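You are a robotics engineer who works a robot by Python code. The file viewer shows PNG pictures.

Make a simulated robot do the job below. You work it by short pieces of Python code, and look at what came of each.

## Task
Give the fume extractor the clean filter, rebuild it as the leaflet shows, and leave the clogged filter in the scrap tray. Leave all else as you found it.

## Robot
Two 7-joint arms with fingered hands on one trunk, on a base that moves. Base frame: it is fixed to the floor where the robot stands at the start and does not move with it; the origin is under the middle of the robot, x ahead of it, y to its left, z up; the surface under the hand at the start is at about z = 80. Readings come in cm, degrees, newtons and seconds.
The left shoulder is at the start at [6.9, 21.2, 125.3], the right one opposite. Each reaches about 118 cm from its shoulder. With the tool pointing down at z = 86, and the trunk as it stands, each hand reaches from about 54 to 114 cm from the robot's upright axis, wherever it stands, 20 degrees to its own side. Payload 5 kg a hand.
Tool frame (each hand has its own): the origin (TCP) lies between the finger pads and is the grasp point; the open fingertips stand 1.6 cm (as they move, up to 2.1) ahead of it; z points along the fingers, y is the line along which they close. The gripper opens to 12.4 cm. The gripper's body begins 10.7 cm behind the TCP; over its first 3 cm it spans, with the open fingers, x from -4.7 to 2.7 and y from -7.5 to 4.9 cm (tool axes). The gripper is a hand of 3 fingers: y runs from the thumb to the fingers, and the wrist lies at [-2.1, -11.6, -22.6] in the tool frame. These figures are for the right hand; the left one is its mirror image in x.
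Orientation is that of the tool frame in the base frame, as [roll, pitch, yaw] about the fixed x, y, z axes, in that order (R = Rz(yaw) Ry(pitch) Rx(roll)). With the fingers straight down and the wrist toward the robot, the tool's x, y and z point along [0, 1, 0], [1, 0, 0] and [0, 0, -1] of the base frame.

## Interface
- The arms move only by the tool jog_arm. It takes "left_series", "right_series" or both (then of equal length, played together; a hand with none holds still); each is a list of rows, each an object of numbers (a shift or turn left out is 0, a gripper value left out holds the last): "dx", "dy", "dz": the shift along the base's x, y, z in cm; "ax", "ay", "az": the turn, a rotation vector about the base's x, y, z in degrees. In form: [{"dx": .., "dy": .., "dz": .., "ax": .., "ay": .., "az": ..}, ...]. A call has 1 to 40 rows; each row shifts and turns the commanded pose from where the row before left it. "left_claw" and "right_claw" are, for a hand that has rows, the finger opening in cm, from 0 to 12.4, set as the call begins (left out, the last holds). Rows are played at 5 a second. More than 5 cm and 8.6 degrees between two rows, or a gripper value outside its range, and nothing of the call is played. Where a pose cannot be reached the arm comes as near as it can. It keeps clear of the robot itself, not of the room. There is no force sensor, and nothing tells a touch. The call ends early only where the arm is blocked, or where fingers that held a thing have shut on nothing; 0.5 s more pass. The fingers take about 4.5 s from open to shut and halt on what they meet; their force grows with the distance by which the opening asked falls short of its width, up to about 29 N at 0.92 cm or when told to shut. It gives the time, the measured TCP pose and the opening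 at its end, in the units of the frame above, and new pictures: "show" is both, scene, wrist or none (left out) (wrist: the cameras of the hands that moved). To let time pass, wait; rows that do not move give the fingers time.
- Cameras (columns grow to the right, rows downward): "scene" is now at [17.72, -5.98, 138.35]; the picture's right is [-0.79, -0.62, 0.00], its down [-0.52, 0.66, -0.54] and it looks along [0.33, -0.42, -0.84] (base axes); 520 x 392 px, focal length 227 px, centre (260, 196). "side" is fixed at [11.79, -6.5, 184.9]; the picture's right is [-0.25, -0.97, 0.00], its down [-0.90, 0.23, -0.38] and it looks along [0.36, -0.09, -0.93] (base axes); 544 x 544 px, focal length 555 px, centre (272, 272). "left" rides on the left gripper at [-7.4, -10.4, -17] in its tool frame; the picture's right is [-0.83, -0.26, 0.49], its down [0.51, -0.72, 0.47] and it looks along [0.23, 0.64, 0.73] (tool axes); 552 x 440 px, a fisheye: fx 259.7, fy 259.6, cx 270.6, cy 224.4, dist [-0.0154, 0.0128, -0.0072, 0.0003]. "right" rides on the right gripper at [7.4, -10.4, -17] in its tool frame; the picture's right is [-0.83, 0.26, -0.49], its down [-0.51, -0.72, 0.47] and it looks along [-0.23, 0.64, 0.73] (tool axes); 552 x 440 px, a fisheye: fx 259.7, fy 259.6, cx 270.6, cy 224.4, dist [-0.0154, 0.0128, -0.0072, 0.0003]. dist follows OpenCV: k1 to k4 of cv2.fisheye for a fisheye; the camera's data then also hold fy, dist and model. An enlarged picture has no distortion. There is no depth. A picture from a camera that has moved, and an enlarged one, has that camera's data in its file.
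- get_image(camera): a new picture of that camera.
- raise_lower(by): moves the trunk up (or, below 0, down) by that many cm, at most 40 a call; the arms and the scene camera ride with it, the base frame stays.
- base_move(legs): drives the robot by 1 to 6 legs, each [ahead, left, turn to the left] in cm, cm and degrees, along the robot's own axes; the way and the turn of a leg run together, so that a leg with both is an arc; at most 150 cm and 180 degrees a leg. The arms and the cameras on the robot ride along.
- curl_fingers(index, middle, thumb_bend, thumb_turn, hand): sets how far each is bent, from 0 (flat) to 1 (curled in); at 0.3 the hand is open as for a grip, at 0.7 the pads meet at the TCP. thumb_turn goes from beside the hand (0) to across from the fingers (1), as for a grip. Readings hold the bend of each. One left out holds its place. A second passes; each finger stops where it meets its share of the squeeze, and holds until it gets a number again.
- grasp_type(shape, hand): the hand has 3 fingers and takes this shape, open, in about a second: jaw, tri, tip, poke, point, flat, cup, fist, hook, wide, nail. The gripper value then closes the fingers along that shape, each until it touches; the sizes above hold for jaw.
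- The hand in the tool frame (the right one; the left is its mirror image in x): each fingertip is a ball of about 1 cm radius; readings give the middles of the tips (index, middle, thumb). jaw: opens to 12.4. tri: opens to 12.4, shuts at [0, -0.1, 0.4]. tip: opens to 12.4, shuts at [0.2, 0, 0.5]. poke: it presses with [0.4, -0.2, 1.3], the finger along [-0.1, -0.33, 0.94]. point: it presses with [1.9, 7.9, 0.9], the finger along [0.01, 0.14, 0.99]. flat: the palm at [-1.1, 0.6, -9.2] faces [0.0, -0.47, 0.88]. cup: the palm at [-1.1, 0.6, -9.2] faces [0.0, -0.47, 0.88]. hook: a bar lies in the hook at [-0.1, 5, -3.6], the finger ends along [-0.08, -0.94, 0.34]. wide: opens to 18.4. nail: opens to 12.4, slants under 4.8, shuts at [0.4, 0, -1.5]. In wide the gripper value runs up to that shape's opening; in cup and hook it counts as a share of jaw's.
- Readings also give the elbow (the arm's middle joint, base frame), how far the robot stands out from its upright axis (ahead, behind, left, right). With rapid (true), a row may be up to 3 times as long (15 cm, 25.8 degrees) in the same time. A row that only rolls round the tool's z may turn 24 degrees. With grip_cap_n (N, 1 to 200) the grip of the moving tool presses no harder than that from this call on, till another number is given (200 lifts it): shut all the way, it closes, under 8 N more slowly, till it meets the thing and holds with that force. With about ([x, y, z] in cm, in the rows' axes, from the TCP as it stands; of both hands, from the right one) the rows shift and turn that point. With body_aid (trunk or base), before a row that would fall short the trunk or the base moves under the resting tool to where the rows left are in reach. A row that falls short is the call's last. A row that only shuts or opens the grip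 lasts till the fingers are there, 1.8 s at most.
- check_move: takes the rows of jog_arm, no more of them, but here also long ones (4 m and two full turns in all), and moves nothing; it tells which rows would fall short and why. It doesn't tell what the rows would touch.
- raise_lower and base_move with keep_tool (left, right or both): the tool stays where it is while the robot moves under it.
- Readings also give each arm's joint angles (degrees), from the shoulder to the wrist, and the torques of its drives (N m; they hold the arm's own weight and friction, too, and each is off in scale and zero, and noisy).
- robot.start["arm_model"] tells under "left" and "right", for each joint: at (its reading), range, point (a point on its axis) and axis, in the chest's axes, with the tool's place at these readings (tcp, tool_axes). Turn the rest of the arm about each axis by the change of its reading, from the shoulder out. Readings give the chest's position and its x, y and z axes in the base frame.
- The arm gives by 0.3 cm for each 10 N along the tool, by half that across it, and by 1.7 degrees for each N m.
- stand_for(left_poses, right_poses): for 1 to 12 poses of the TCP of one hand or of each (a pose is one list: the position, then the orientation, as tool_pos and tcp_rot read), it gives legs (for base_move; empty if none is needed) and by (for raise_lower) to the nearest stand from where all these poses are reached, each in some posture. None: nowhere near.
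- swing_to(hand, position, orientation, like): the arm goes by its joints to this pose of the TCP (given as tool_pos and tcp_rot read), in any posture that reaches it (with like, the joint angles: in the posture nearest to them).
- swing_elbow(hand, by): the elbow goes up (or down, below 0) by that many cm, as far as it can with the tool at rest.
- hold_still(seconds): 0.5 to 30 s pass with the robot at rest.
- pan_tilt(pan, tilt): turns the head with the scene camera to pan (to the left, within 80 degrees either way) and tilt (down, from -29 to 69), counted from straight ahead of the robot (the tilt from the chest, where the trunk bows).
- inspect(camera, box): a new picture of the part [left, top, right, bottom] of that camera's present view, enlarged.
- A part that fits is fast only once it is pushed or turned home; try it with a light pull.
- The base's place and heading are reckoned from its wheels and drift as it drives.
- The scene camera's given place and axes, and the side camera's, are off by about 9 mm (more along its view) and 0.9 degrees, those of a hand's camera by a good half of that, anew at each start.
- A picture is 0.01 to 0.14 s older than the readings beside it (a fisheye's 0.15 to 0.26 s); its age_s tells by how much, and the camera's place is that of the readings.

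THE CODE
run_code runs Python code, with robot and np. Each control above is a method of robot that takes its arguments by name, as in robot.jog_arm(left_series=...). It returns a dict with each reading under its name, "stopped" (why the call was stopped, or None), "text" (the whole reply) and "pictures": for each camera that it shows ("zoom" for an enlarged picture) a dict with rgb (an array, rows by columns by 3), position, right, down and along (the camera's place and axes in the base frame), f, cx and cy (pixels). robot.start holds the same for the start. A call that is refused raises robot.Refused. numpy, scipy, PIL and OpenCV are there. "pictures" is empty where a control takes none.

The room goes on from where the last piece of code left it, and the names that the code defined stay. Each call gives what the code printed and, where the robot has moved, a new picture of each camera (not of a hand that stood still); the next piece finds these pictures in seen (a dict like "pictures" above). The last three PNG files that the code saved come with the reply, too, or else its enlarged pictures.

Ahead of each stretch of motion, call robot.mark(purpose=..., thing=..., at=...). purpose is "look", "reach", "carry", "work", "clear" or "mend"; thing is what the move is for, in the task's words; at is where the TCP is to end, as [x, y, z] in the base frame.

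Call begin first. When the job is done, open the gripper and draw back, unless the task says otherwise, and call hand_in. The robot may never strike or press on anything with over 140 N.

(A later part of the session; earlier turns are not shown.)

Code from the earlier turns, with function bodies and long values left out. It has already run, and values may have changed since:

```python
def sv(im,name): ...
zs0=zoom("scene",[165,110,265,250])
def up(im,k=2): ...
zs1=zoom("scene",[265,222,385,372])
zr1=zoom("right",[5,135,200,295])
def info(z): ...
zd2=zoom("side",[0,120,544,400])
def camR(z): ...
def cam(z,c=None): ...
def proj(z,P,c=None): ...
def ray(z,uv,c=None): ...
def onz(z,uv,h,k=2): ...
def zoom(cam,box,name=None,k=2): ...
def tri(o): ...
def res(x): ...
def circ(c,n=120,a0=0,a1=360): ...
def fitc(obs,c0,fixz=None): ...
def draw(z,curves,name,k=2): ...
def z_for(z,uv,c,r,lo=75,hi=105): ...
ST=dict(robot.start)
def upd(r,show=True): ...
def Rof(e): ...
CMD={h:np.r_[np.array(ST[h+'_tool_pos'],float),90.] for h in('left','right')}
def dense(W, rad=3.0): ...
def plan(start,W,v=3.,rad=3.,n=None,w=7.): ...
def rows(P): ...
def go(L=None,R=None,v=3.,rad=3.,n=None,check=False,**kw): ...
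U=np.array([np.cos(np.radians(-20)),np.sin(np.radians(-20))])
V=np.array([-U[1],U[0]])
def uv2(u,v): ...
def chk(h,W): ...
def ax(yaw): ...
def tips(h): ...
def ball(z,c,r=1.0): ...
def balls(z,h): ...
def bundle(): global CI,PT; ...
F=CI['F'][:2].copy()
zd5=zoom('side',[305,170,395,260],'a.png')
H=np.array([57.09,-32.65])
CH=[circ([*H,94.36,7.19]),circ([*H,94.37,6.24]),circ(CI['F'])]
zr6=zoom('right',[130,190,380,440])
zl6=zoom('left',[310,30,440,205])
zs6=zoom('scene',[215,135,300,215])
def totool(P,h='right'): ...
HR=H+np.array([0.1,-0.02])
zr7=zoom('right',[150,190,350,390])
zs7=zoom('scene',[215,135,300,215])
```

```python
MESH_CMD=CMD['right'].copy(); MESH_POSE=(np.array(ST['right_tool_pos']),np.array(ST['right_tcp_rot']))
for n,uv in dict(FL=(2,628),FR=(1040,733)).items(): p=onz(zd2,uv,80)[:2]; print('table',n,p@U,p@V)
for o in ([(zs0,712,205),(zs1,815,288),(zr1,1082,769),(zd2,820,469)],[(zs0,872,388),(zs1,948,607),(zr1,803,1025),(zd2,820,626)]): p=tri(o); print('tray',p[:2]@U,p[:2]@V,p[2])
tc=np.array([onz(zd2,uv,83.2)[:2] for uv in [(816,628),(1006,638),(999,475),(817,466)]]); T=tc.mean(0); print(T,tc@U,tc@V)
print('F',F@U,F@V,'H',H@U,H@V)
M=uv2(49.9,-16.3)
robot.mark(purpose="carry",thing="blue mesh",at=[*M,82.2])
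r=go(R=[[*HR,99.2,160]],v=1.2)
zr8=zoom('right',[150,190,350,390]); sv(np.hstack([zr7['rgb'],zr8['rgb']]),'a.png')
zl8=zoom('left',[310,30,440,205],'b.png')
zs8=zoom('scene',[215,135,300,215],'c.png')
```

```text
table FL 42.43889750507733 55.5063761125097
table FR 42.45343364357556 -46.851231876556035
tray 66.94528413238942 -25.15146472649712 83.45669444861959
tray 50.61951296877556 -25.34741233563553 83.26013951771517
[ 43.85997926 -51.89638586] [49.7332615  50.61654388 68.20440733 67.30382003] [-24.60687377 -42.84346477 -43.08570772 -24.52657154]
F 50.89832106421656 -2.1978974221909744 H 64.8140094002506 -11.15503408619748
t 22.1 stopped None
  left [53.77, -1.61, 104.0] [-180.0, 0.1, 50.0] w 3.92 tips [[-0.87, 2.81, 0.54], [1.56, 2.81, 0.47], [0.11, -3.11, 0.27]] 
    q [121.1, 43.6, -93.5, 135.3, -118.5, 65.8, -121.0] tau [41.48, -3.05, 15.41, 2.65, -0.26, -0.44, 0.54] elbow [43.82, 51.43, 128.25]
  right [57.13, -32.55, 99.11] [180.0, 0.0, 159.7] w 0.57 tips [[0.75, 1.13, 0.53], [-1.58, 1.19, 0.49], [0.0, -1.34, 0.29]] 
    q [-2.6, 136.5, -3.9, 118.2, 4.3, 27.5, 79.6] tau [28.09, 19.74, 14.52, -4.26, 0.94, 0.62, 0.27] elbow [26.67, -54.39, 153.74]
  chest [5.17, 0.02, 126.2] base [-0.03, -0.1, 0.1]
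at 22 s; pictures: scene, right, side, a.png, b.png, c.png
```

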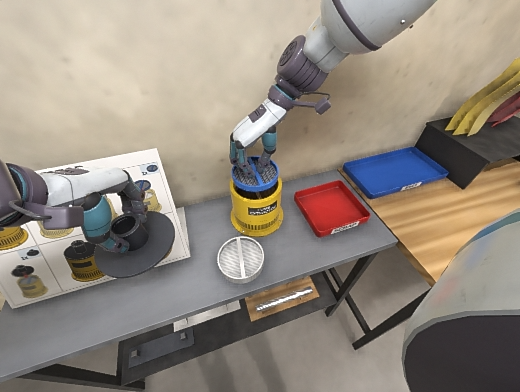

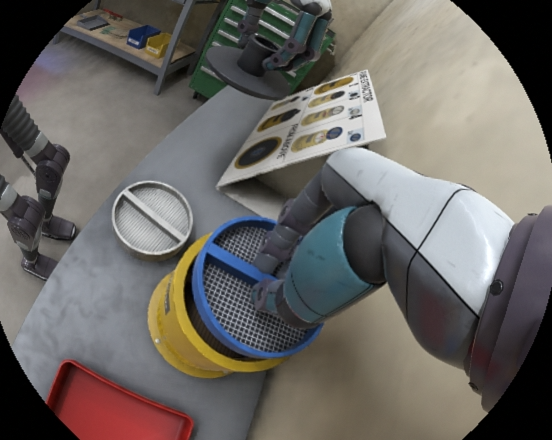

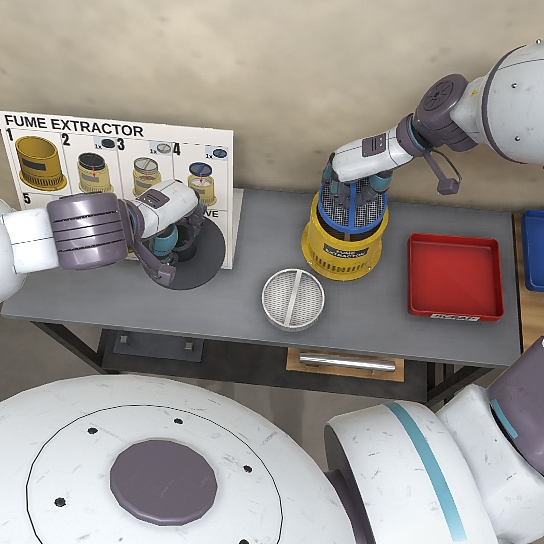

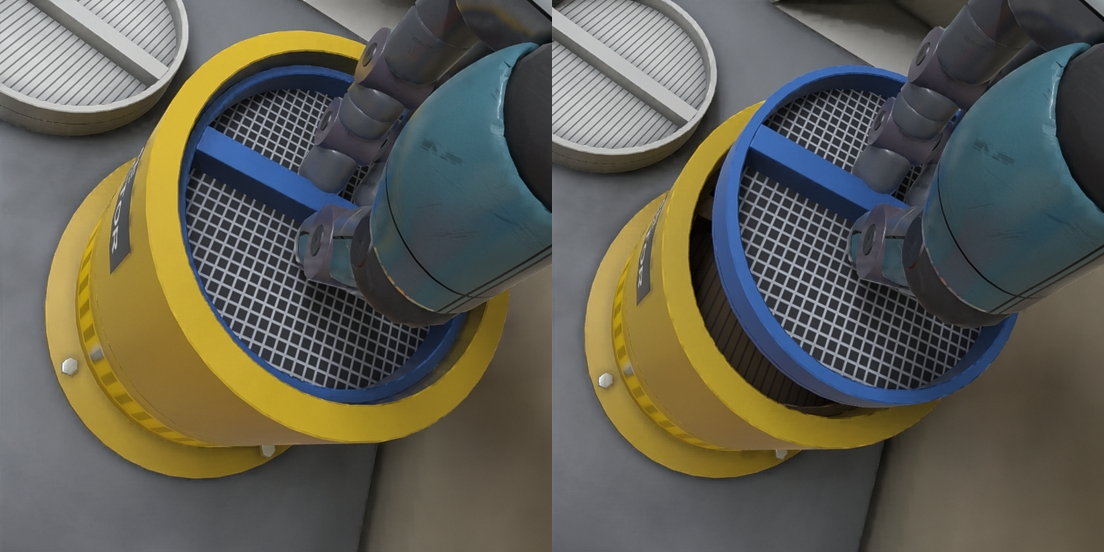

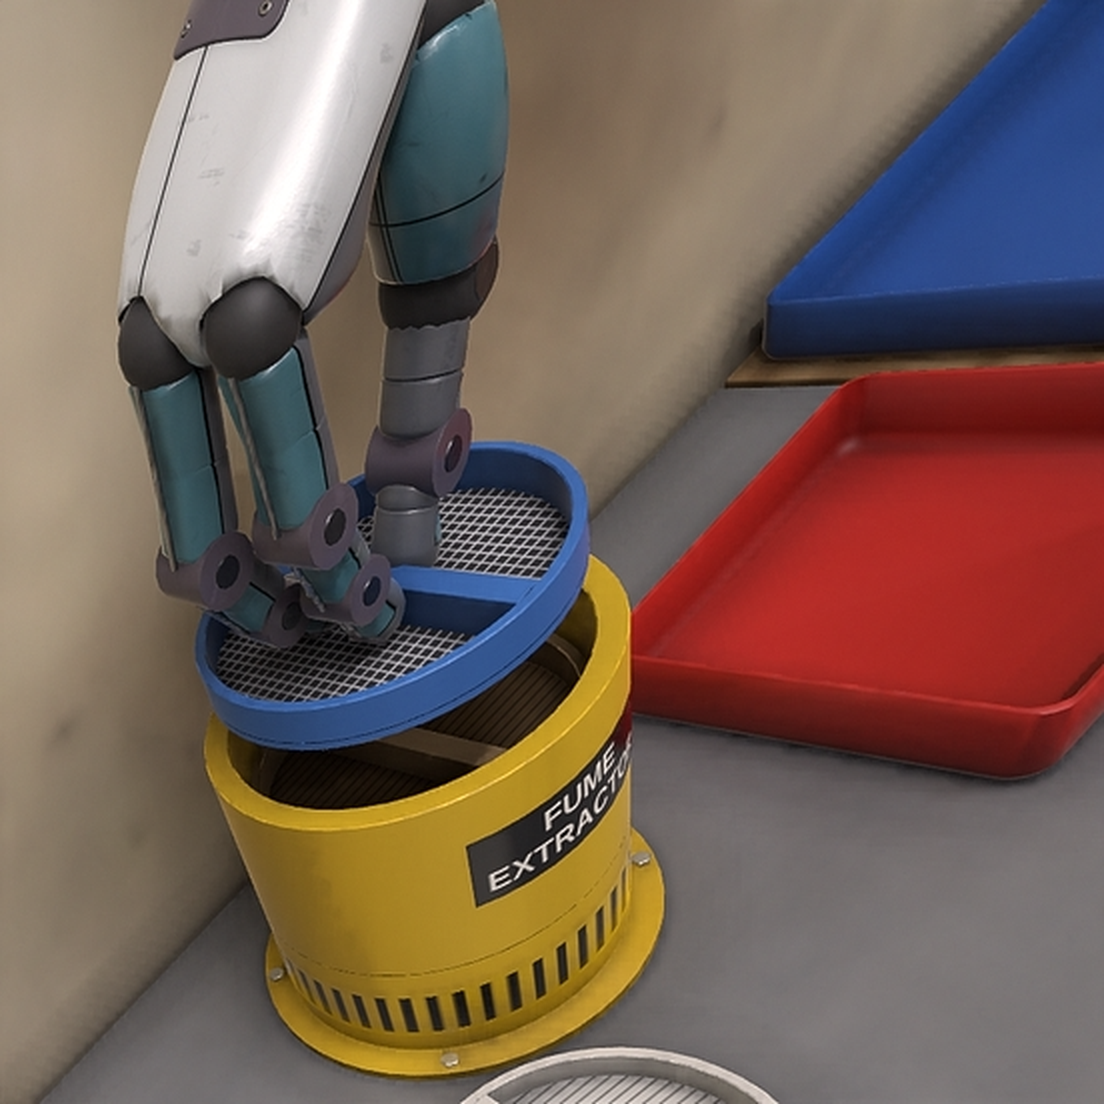

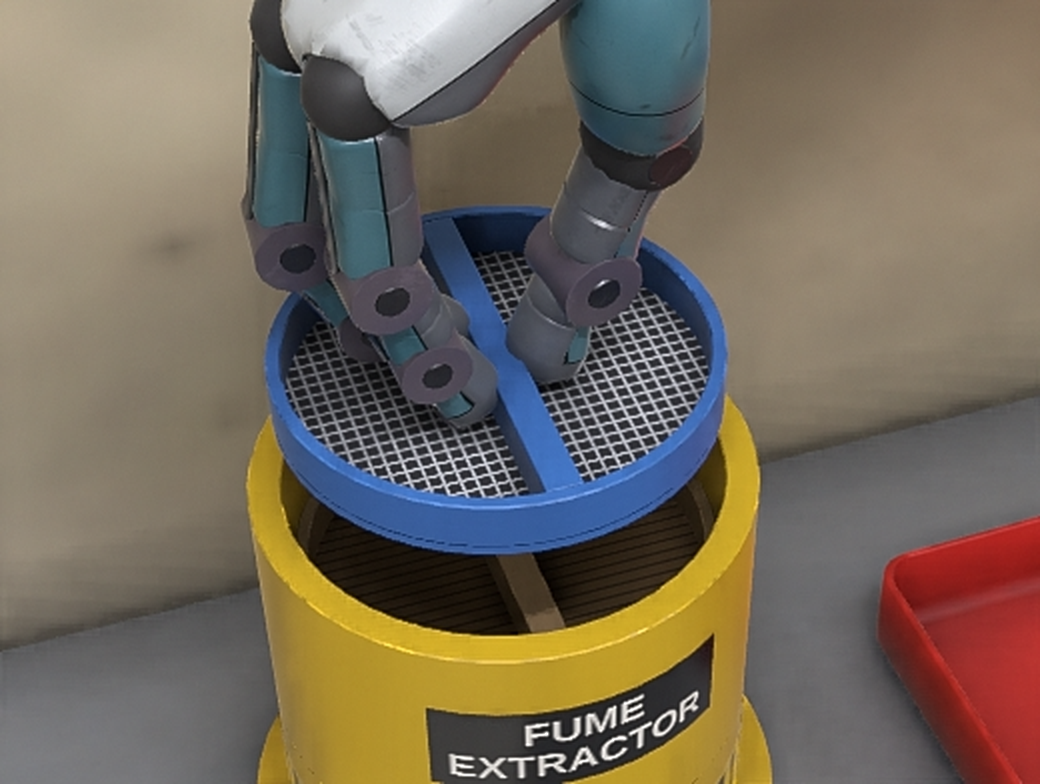

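```python
print('mesh bottom below top',z_for(zs8,(500,554),H,6.1,94,100),z_for(zs8,(500,508),H,6.1,94,102))
W=[[*M,99.2,160],[*M,81.8,160]]
go(R=W,v=2.6,rad=4,check=True)
```

```text
mesh bottom below top 97.36 99.0
17 every row is in reach
right fingertips at the last pose, as now bent (base frame): [[40.9, -31.0, 81.2], [43.2, -31.7, 81.2], [40.8, -33.6, 81.4]]
at 22 s; pictures: scene, side
```

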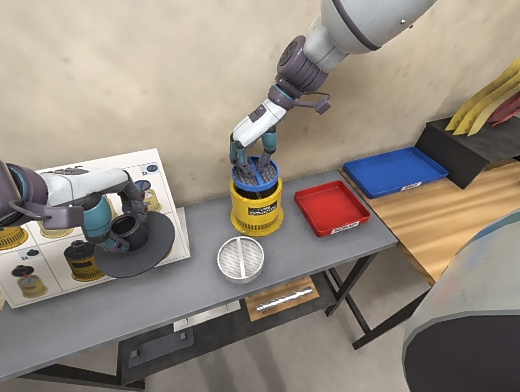

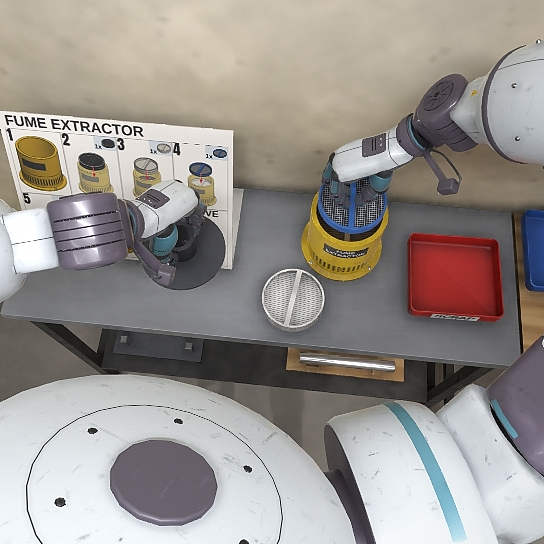

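```python
r=go(R=W,v=2.6,rad=4)
zl9=zoom('left',[320,80,490,275]); draw(zl9,[circ([*M,81.6,6.1]),circ([*M,80,6.1])],'a.png')
zs9=zoom('scene',[215,155,330,290]); draw(zs9,[circ([*M,81.6,6.1]),circ([*M,80,6.1])],'b.png')
zd9=zoom('side',[305,170,395,260],'c.png')
```

```text
t 25.9 stopped None
  left [53.71, -1.59, 104.02] [-180.0, 0.1, 50.0] w 3.93 tips [[-0.87, 2.81, 0.54], [1.45, 2.7, 0.38], [0.02, -3.11, 0.36]] 
    q [121.1, 43.6, -93.5, 135.3, -118.5, 65.8, -121.0] tau [39.63, -2.44, 14.61, 2.81, -0.2, -0.79, 0.5] elbow [43.82, 51.43, 128.25]
  right [41.23, -32.08, 81.97] [-179.9, 0.0, 159.8] w 0.64 tips [[0.75, 1.13, 0.53], [-1.52, 1.1, 0.41], [0.0, -1.34, 0.29]] 
    q [-12.2, 120.0, -12.0, 131.2, -4.7, 6.5, 66.3] tau [19.97, 20.44, 10.02, 1.87, 0.53, 0.27, 0.1] elbow [23.95, -63.03, 141.26]
  chest [5.09, 0.11, 126.25] base [-0.04, -0.1, 0.1]
at 26 s; pictures: scene, right, side, a.png, b.png, c.png
```

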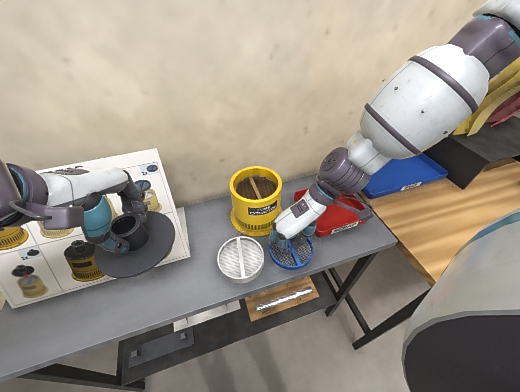

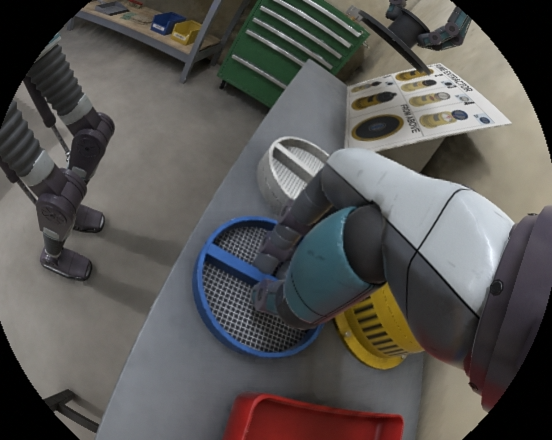

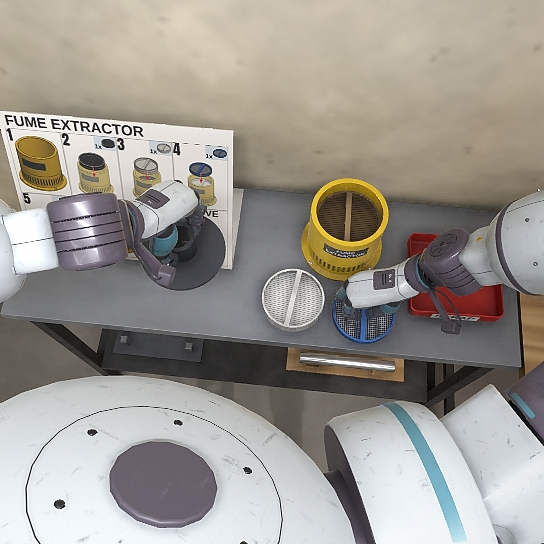

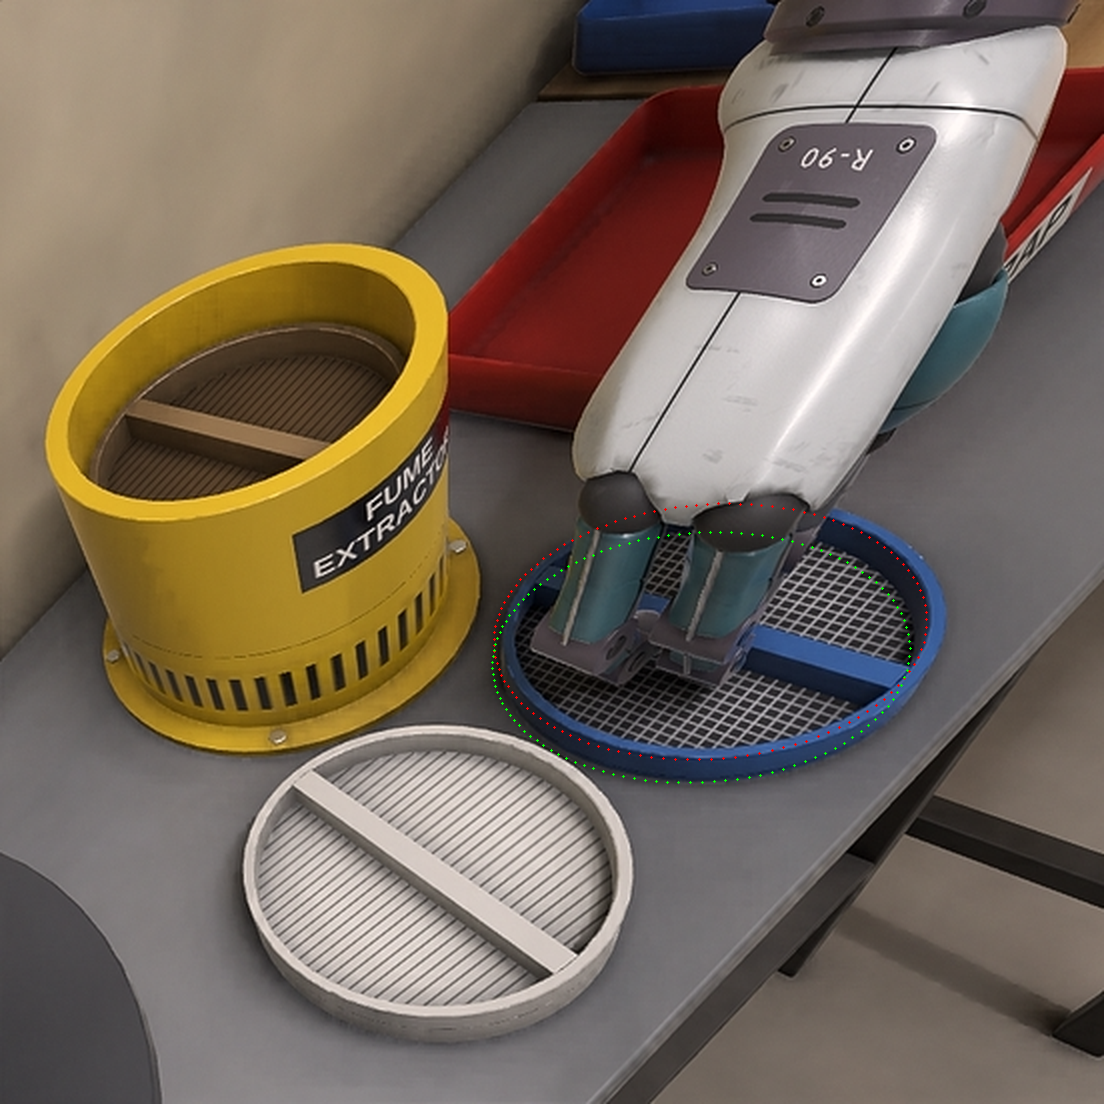

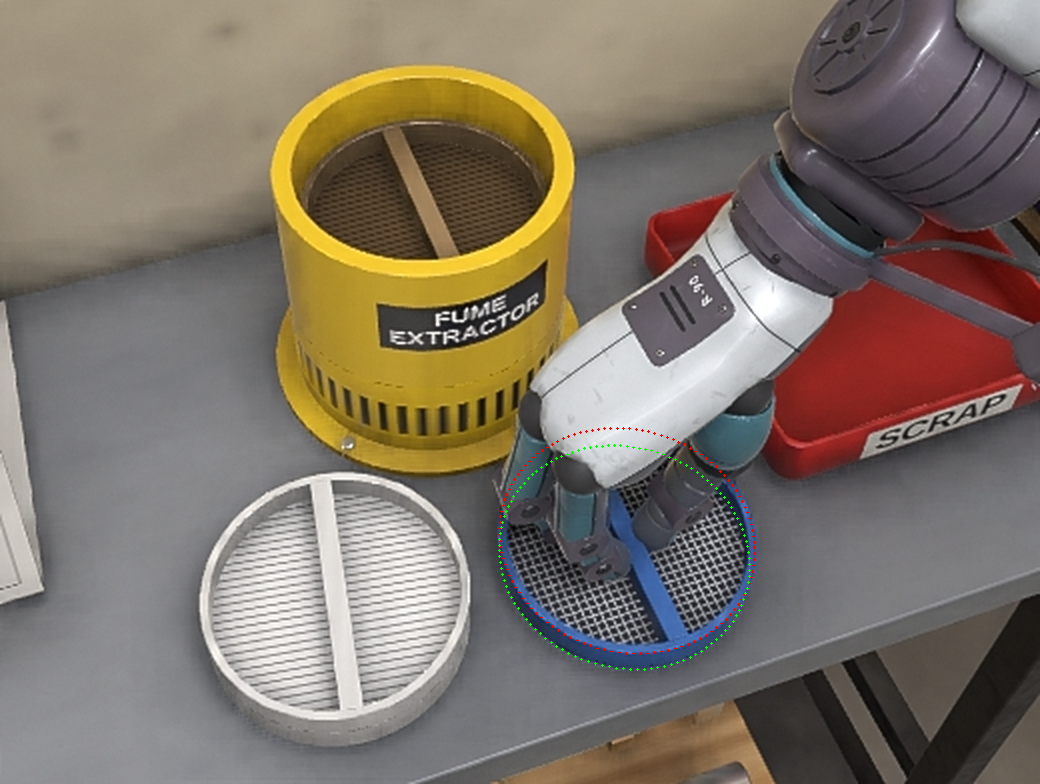

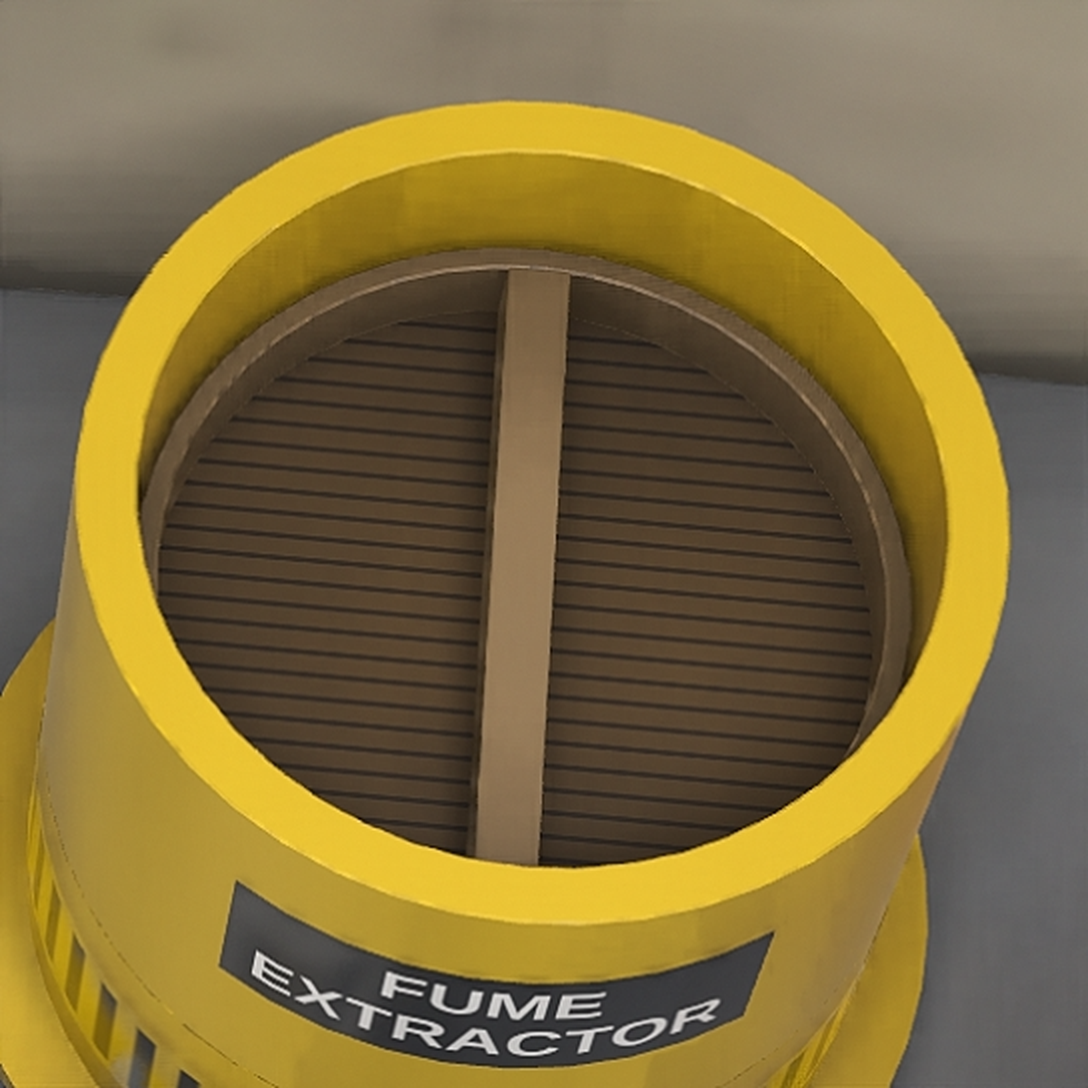

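```python
print('clog top',z_for(zd9,(505,267),H,5.73,88,95),'floor',z_for(zd9,(485,311),H,5.73,88,95),'mesh top was',z_for(zd5,(520,209),H,5.73,88,95))
q=[onz(zd9,uv,91.8) for uv in [(509,269),(570,272),(477,855),(538,863)]]; d=(q[0]+q[1]-q[2]-q[3]); print('bar dir',np.degrees(np.arctan2(d[1],d[0])),(np.mean(q,0)[:2]-H)@V)
robot.mark(purpose="clear",thing="blue mesh",at=[*M,81.7])
r=upd(robot.jog_arm(right_series=[{'dz':-0.1},{},{}],right_claw=2.8)); CMD['right'][2]-=0.1
robot.mark(purpose="reach",thing="clogged filter",at=[*HR,92.0])
r=go(R=[[*M,99,160],[*HR,99,160],[*HR,94.8,160]],v=3,rad=[5,2.2])
zr10=zoom('right',[150,190,350,390]); draw(zr10,CH+[balls(zr10,'right')],'a.png')
zs10=zoom('scene',[215,135,330,290]); draw(zs10,CH+[balls(zs10,'right')],'c.png')
print('tips rel H (u,v)',[((t[:2]-H)@U,(t[:2]-H)@V) for t in tips('right')])
```

```text
clog top 91.7 floor 90.31 mesh top was 93.48
bar dir -19.802068811500746 -0.01757012592063791
t 27.0 stopped None
  left [53.74, -1.58, 104.0] [-180.0, 0.1, 50.0] w 3.94 tips [[-0.87, 2.81, 0.54], [1.45, 2.7, 0.38], [-0.13, -3.02, 0.27]] 
    q [121.1, 43.6, -93.5, 135.3, -118.5, 65.8, -121.0] tau [41.28, -2.07, 15.5, 3.0, -0.27, -0.6, 0.43] elbow [43.82, 51.43, 128.25]
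  right [41.31, -32.16, 81.91] [-179.9, 0.0, 159.8] w 2.38 tips [[0.79, 1.84, 0.45], [-1.61, 2.01, 0.43], [-0.03, -1.87, 0.2]] 
    q [-12.5, 120.1, -11.8, 131.2, -4.7, 6.3, 66.3] tau [18.03, 19.09, 8.75, 1.41, 0.37, 0.3, 0.02] elbow [23.98, -62.71, 141.51]
  chest [5.12, 0.12, 126.24] base [-0.03, -0.1, 0.1]
t 30.7 stopped None
  left [53.77, -1.62, 104.01] [-180.0, 0.1, 50.0] w 3.94 tips [[-0.87, 2.81, 0.54], [1.45, 2.7, 0.38], [-0.06, -3.06, 0.26]] 
    q [121.1, 43.6, -93.5, 135.3, -118.5, 65.8, -121.0] tau [39.99, -0.91, 15.12, 1.49, -0.22, -0.54, 0.53] elbow [43.82, 51.43, 128.25]
  right [56.92, -32.44, 94.79] [180.0, 0.0, 159.8] w 2.92 tips [[0.76, 2.33, 0.43], [-1.56, 2.38, 0.46], [0.03, -2.51, 0.3]] 
    q [-8.1, 134.4, -2.0, 117.6, 3.9, 24.2, 77.2] tau [29.44, 18.55, 14.73, -3.06, 0.86, 0.51, 0.18] elbow [28.53, -55.26, 150.89]
  chest [5.06, -0.0, 126.24] base [-0.03, -0.1, 0.1]
tips rel H (u,v) [(np.float64(-0.9834341276544476), np.float64(2.4718307259178975)), (np.float64(1.3367262706823924), np.float64(2.51373211001747)), (np.float64(-0.2703333279139403), np.float64(-2.3706879626789226))]
at 31 s; pictures: scene, right, side, a.png, c.png
```

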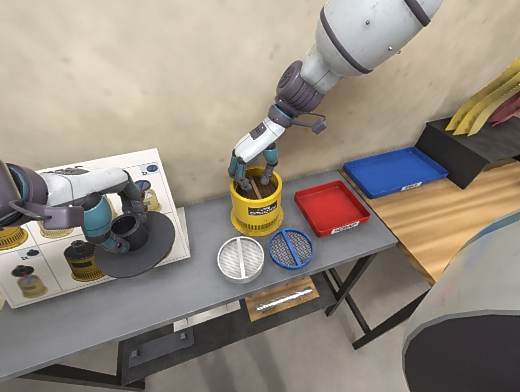

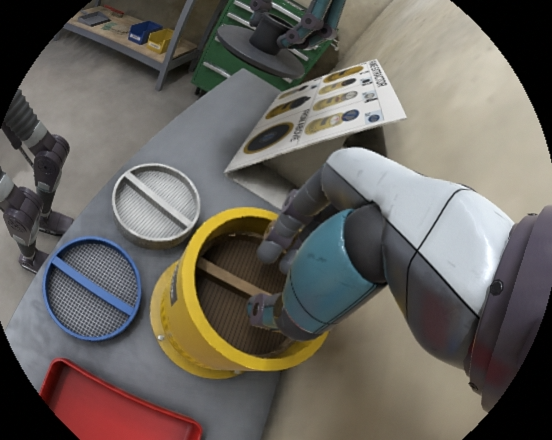

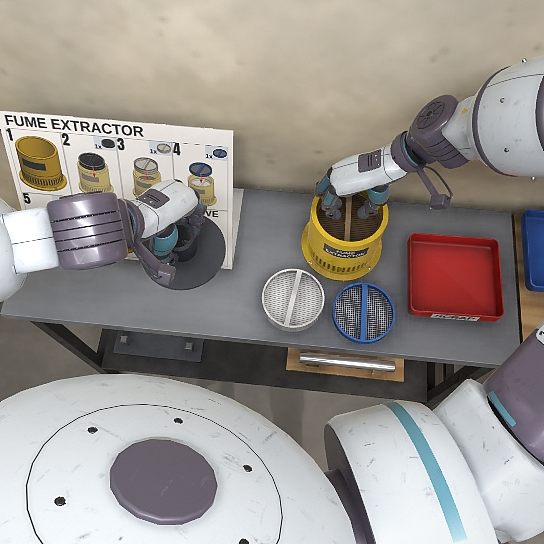

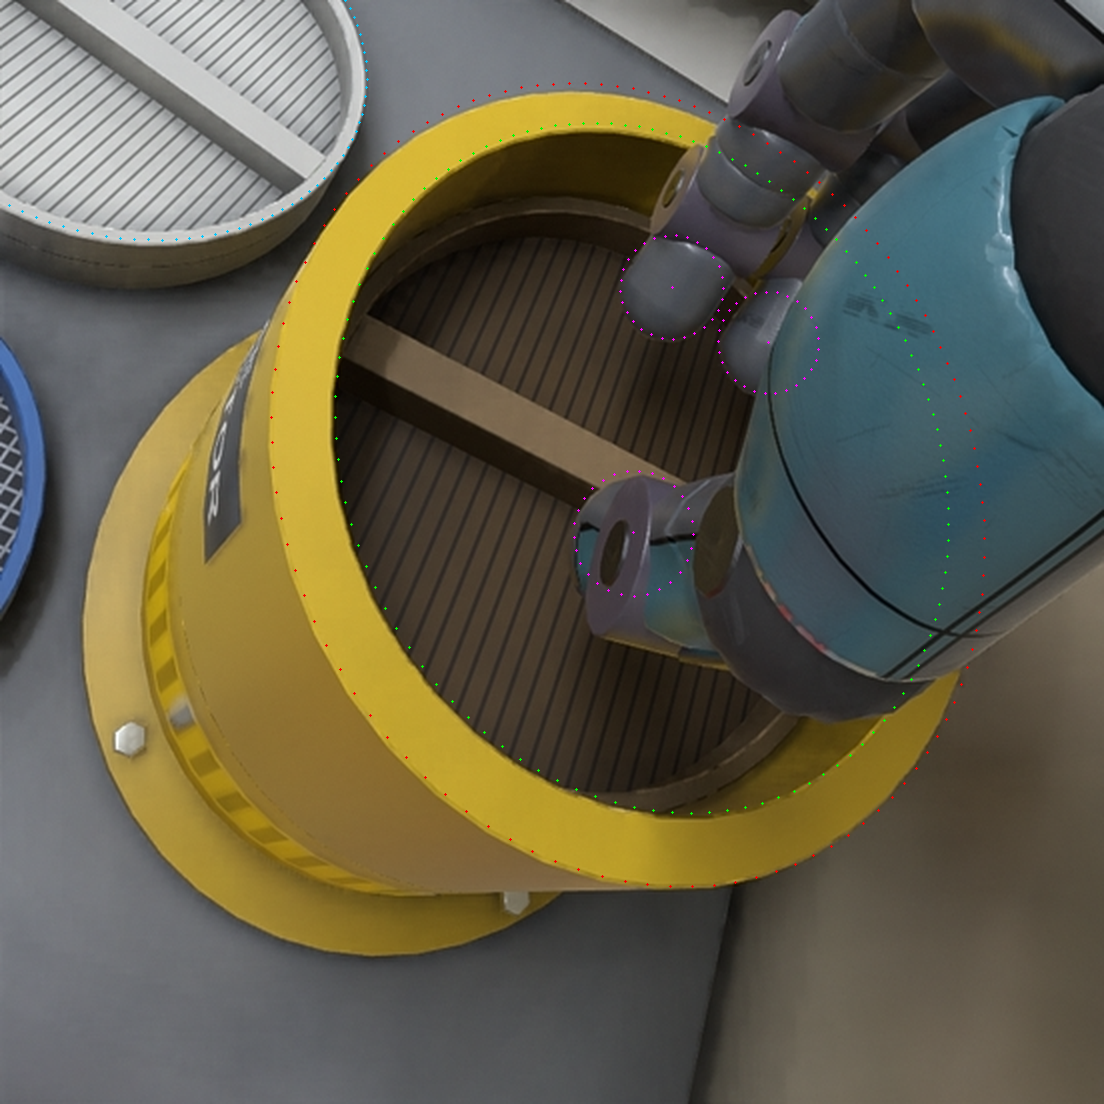

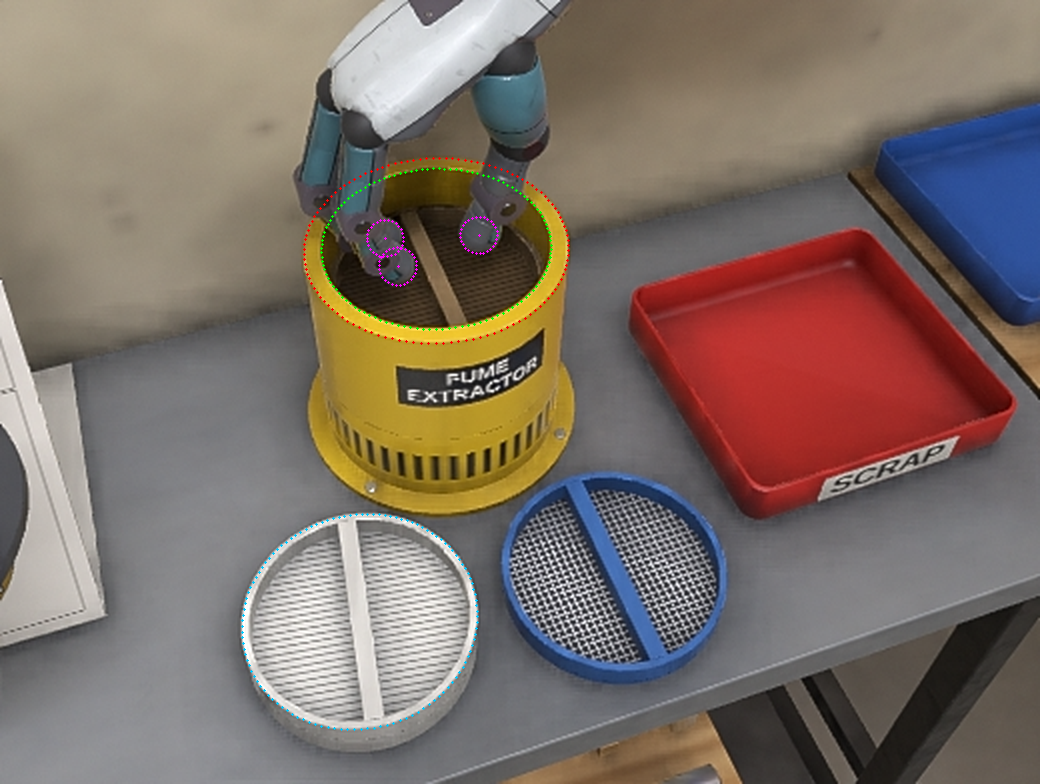

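```python
HR2=HR+np.array([0.1,-0.08])
r=go(R=[[*HR2,91.85,160]],v=1.3,right_claw=2.2)
r=upd(robot.jog_arm(right_series=[{}],right_claw=0.0,grip_cap_n=15))
zr11=zoom('right',[150,190,350,390]); CLOG_POSE=(np.array(ST['right_tool_pos']),np.array(ST['right_tcp_rot'])); CLOG_CMD=CMD['right'].copy()
if 0.35<ST['right_width']<1.2:
    robot.mark(purpose="carry",thing="clogged filter",at=[*T,83.6])
    r=go(R=[[*HR2,100.2,160]],v=1.3)
zr12=zoom('right',[150,190,350,390]); sv(np.hstack([zr11['rgb'],zr12['rgb']]),'a.png')
zl12=zoom('left',[310,30,440,205],'b.png')
zs12=zoom('scene',[290,172,378,244],'c.png')
```

```text
t 31.9 stopped None
  left [53.78, -1.63, 104.01] [-180.0, 0.1, 50.0] w 3.82 tips [[-0.87, 2.81, 0.54], [1.62, 2.75, 0.44], [-0.06, -3.06, 0.26]] 
    q [121.1, 43.6, -93.5, 135.3, -118.5, 65.8, -121.0] tau [40.94, -1.59, 15.04, 1.64, -0.11, -0.63, 0.31] elbow [44.11, 51.31, 128.37]
  right [57.16, -32.62, 91.87] [180.0, 0.0, 159.8] w 2.4 tips [[0.81, 1.94, 0.34], [-1.55, 2.01, 0.41], [-0.03, -2.03, 0.28]] 
    q [-12.2, 133.0, -0.3, 116.5, 3.6, 22.5, 75.6] tau [30.9, 17.41, 14.33, -2.26, 0.83, 0.57, 0.16] elbow [29.71, -56.25, 148.87]
  chest [5.07, -0.01, 126.24] base [-0.03, -0.1, 0.1]
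t 33.5 stopped None
  left [53.77, -1.61, 104.01] [-180.0, 0.1, 50.0] w 3.82 tips [[-0.87, 2.81, 0.54], [1.62, 2.75, 0.44], [-0.06, -3.06, 0.26]] 
    q [121.1, 43.6, -93.5, 135.3, -118.5, 65.8, -121.0] tau [41.01, -1.69, 14.64, 1.24, -0.38, -0.54, 0.43] elbow [43.7, 51.57, 128.3]
  right [57.16, -32.6, 91.84] [180.0, 0.1, 159.8] w 0.66 tips [[0.87, 0.97, 0.56], [-1.58, 1.08, 0.48], [0.03, -1.46, 0.26]] 
    q [-12.2, 132.9, -0.2, 116.5, 3.6, 22.4, 75.6] tau [29.83, 17.62, 14.82, -3.01, 0.78, 0.57, 0.17] elbow [29.45, -56.28, 148.82]
  chest [5.05, -0.0, 126.24] base [-0.03, -0.1, 0.1]
t 35.7 stopped None
  left [53.78, -1.63, 103.99] [-180.0, 0.1, 50.0] w 3.82 tips [[-0.87, 2.81, 0.54], [1.62, 2.75, 0.44], [-0.06, -3.06, 0.26]] 
    q [121.1, 43.6, -93.5, 135.3, -118.5, 65.8, -121.0] tau [40.94, -2.3, 14.93, 1.88, -0.16, -0.44, 0.5] elbow [43.7, 51.57, 128.3]
  right [57.19, -32.58, 100.1] [180.0, 0.0, 159.7] w 0.64 tips [[0.87, 0.97, 0.56], [-1.58, 1.08, 0.48], [0.03, -1.46, 0.26]] 
    q [-1.4, 137.3, -4.5, 118.0, 5.1, 28.6, 79.5] tau [29.05, 19.83, 14.57, -4.12, 0.93, 0.52, 0.2] elbow [26.23, -53.89, 154.96]
  chest [5.07, -0.01, 126.24] base [-0.03, -0.1, 0.1]
at 36 s; pictures: scene, right, side, a.png, b.png, c.png
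```

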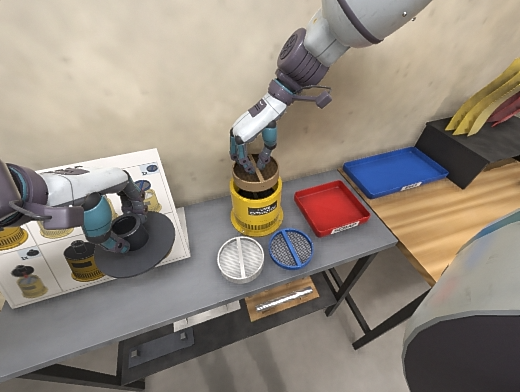

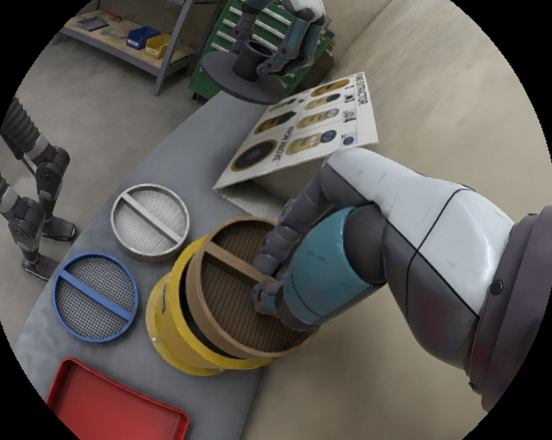

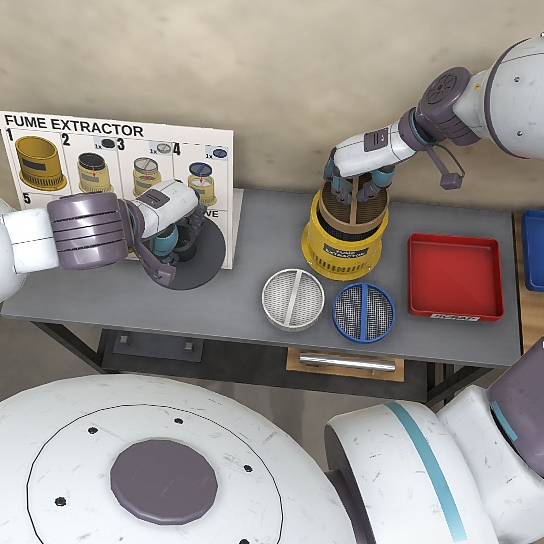

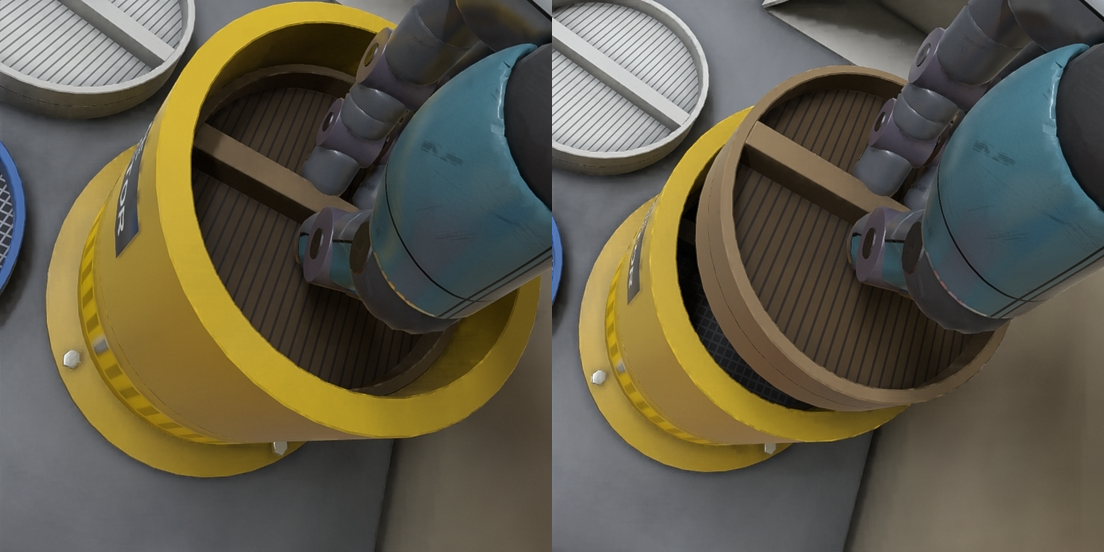

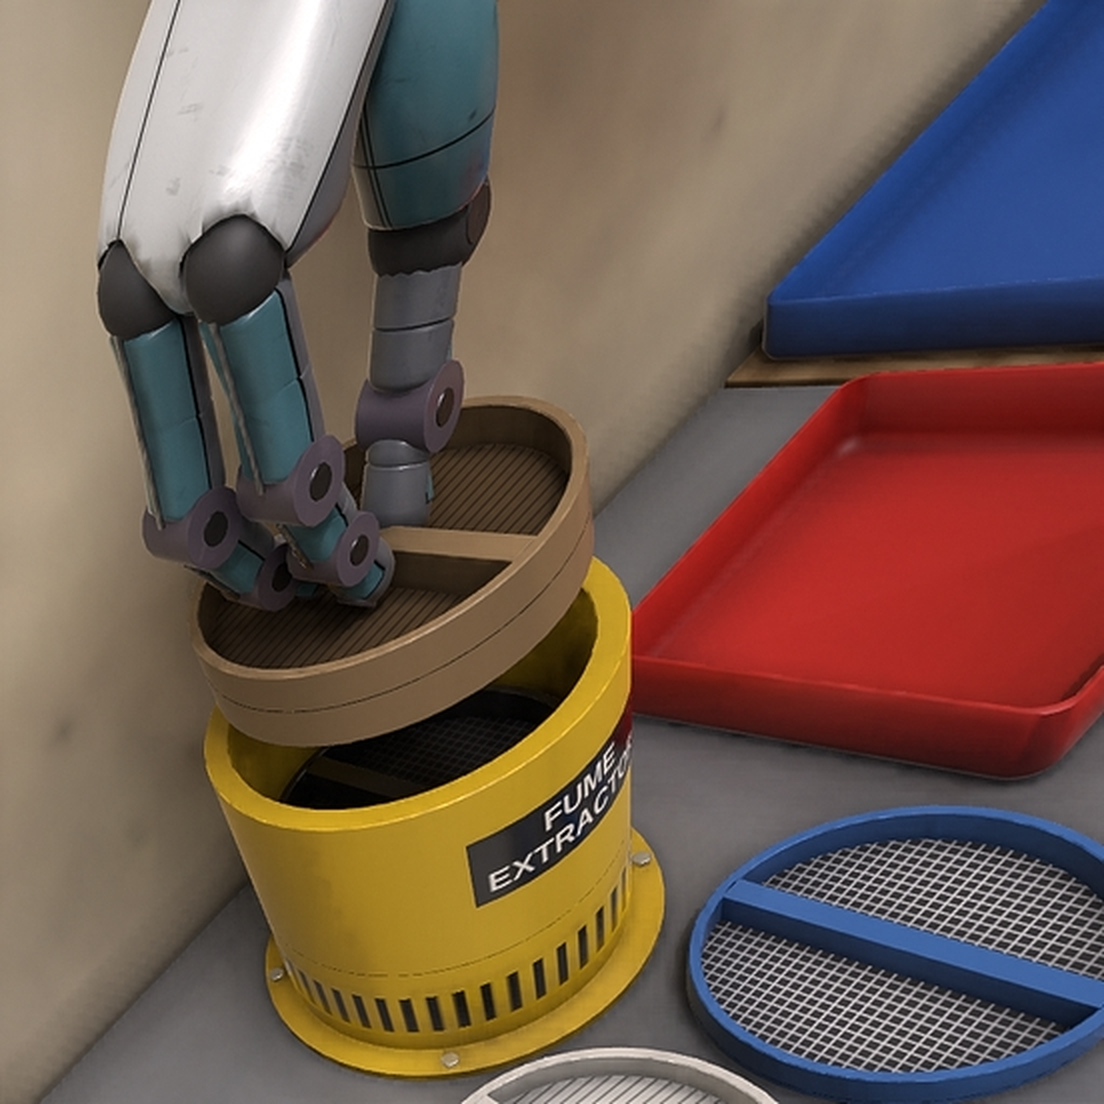

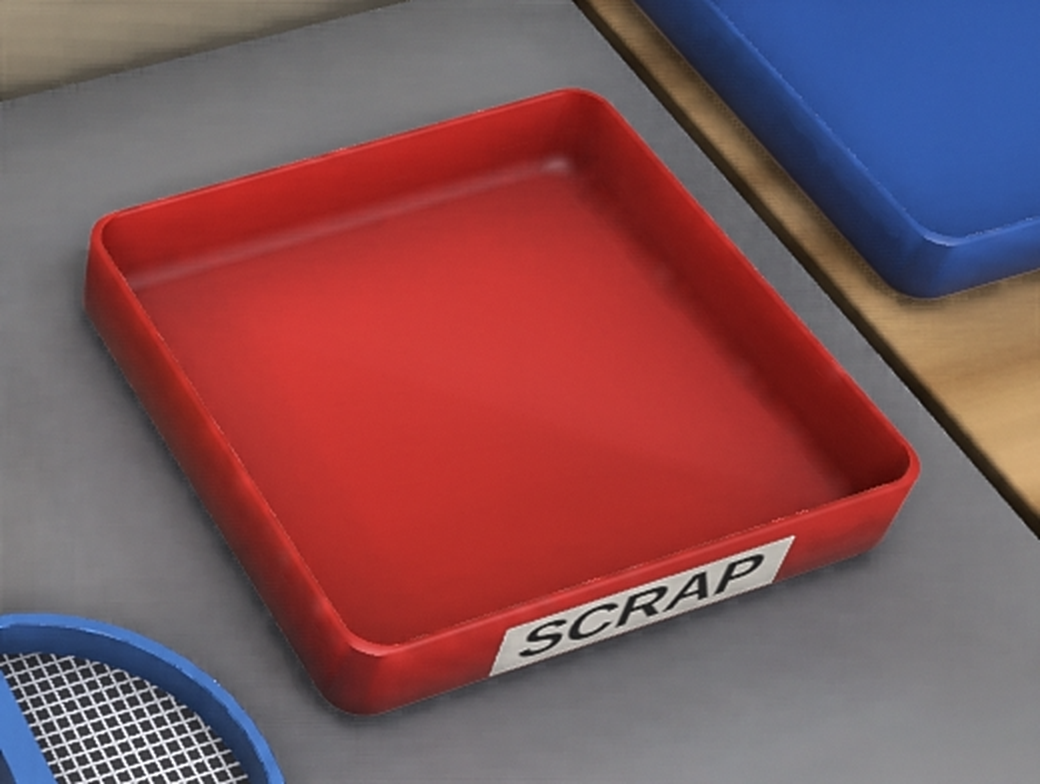

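```python
W=[[*T,100.2,160],[*T,83.45,160]]
txt=robot.check_move(right_series=rows(plan(CMD['right'],W,2.8,8)))['text']; print(txt)
if 'every row' in txt:
    r=go(R=W,v=2.8,rad=8)
zd13=zoom('side',[305,170,395,260],'a.png')
zd14=zoom('side',[255,255,405,355],'b.png')
zr13=zoom('right',[150,190,350,390]); sv(np.hstack([zr12['rgb'],zr13['rgb']]),'c.png')
```

```text
every row is in reach
right fingertips at the last pose, as now bent (base frame): [[43.4, -50.5, 82.9], [45.7, -51.3, 82.9], [43.3, -53.2, 83.1]]
t 39.6 stopped None
  left [53.72, -1.59, 104.01] [179.9, 0.1, 50.0] w 3.89 tips [[-0.87, 2.81, 0.54], [1.62, 2.75, 0.44], [0.16, -3.08, 0.26]] 
    q [121.1, 43.6, -93.5, 135.3, -118.5, 65.8, -121.0] tau [40.07, -2.07, 14.99, 2.32, -0.27, -0.56, 0.45] elbow [43.97, 51.16, 128.32]
  right [43.85, -51.89, 83.58] [180.0, 0.0, 159.7] w 0.74 tips [[0.87, 0.97, 0.56], [-1.51, 1.06, 0.34], [0.03, -1.46, 0.26]] 
    q [7.2, 114.8, -31.5, 110.8, -9.8, 33.3, 63.0] tau [15.8, 30.24, 13.36, -0.61, 0.75, 0.54, 0.16] elbow [15.47, -65.3, 141.4]
  chest [5.05, -0.01, 126.28] base [-0.03, -0.1, 0.1]
at 40 s; pictures: scene, right, side, a.png, b.png, c.png
```

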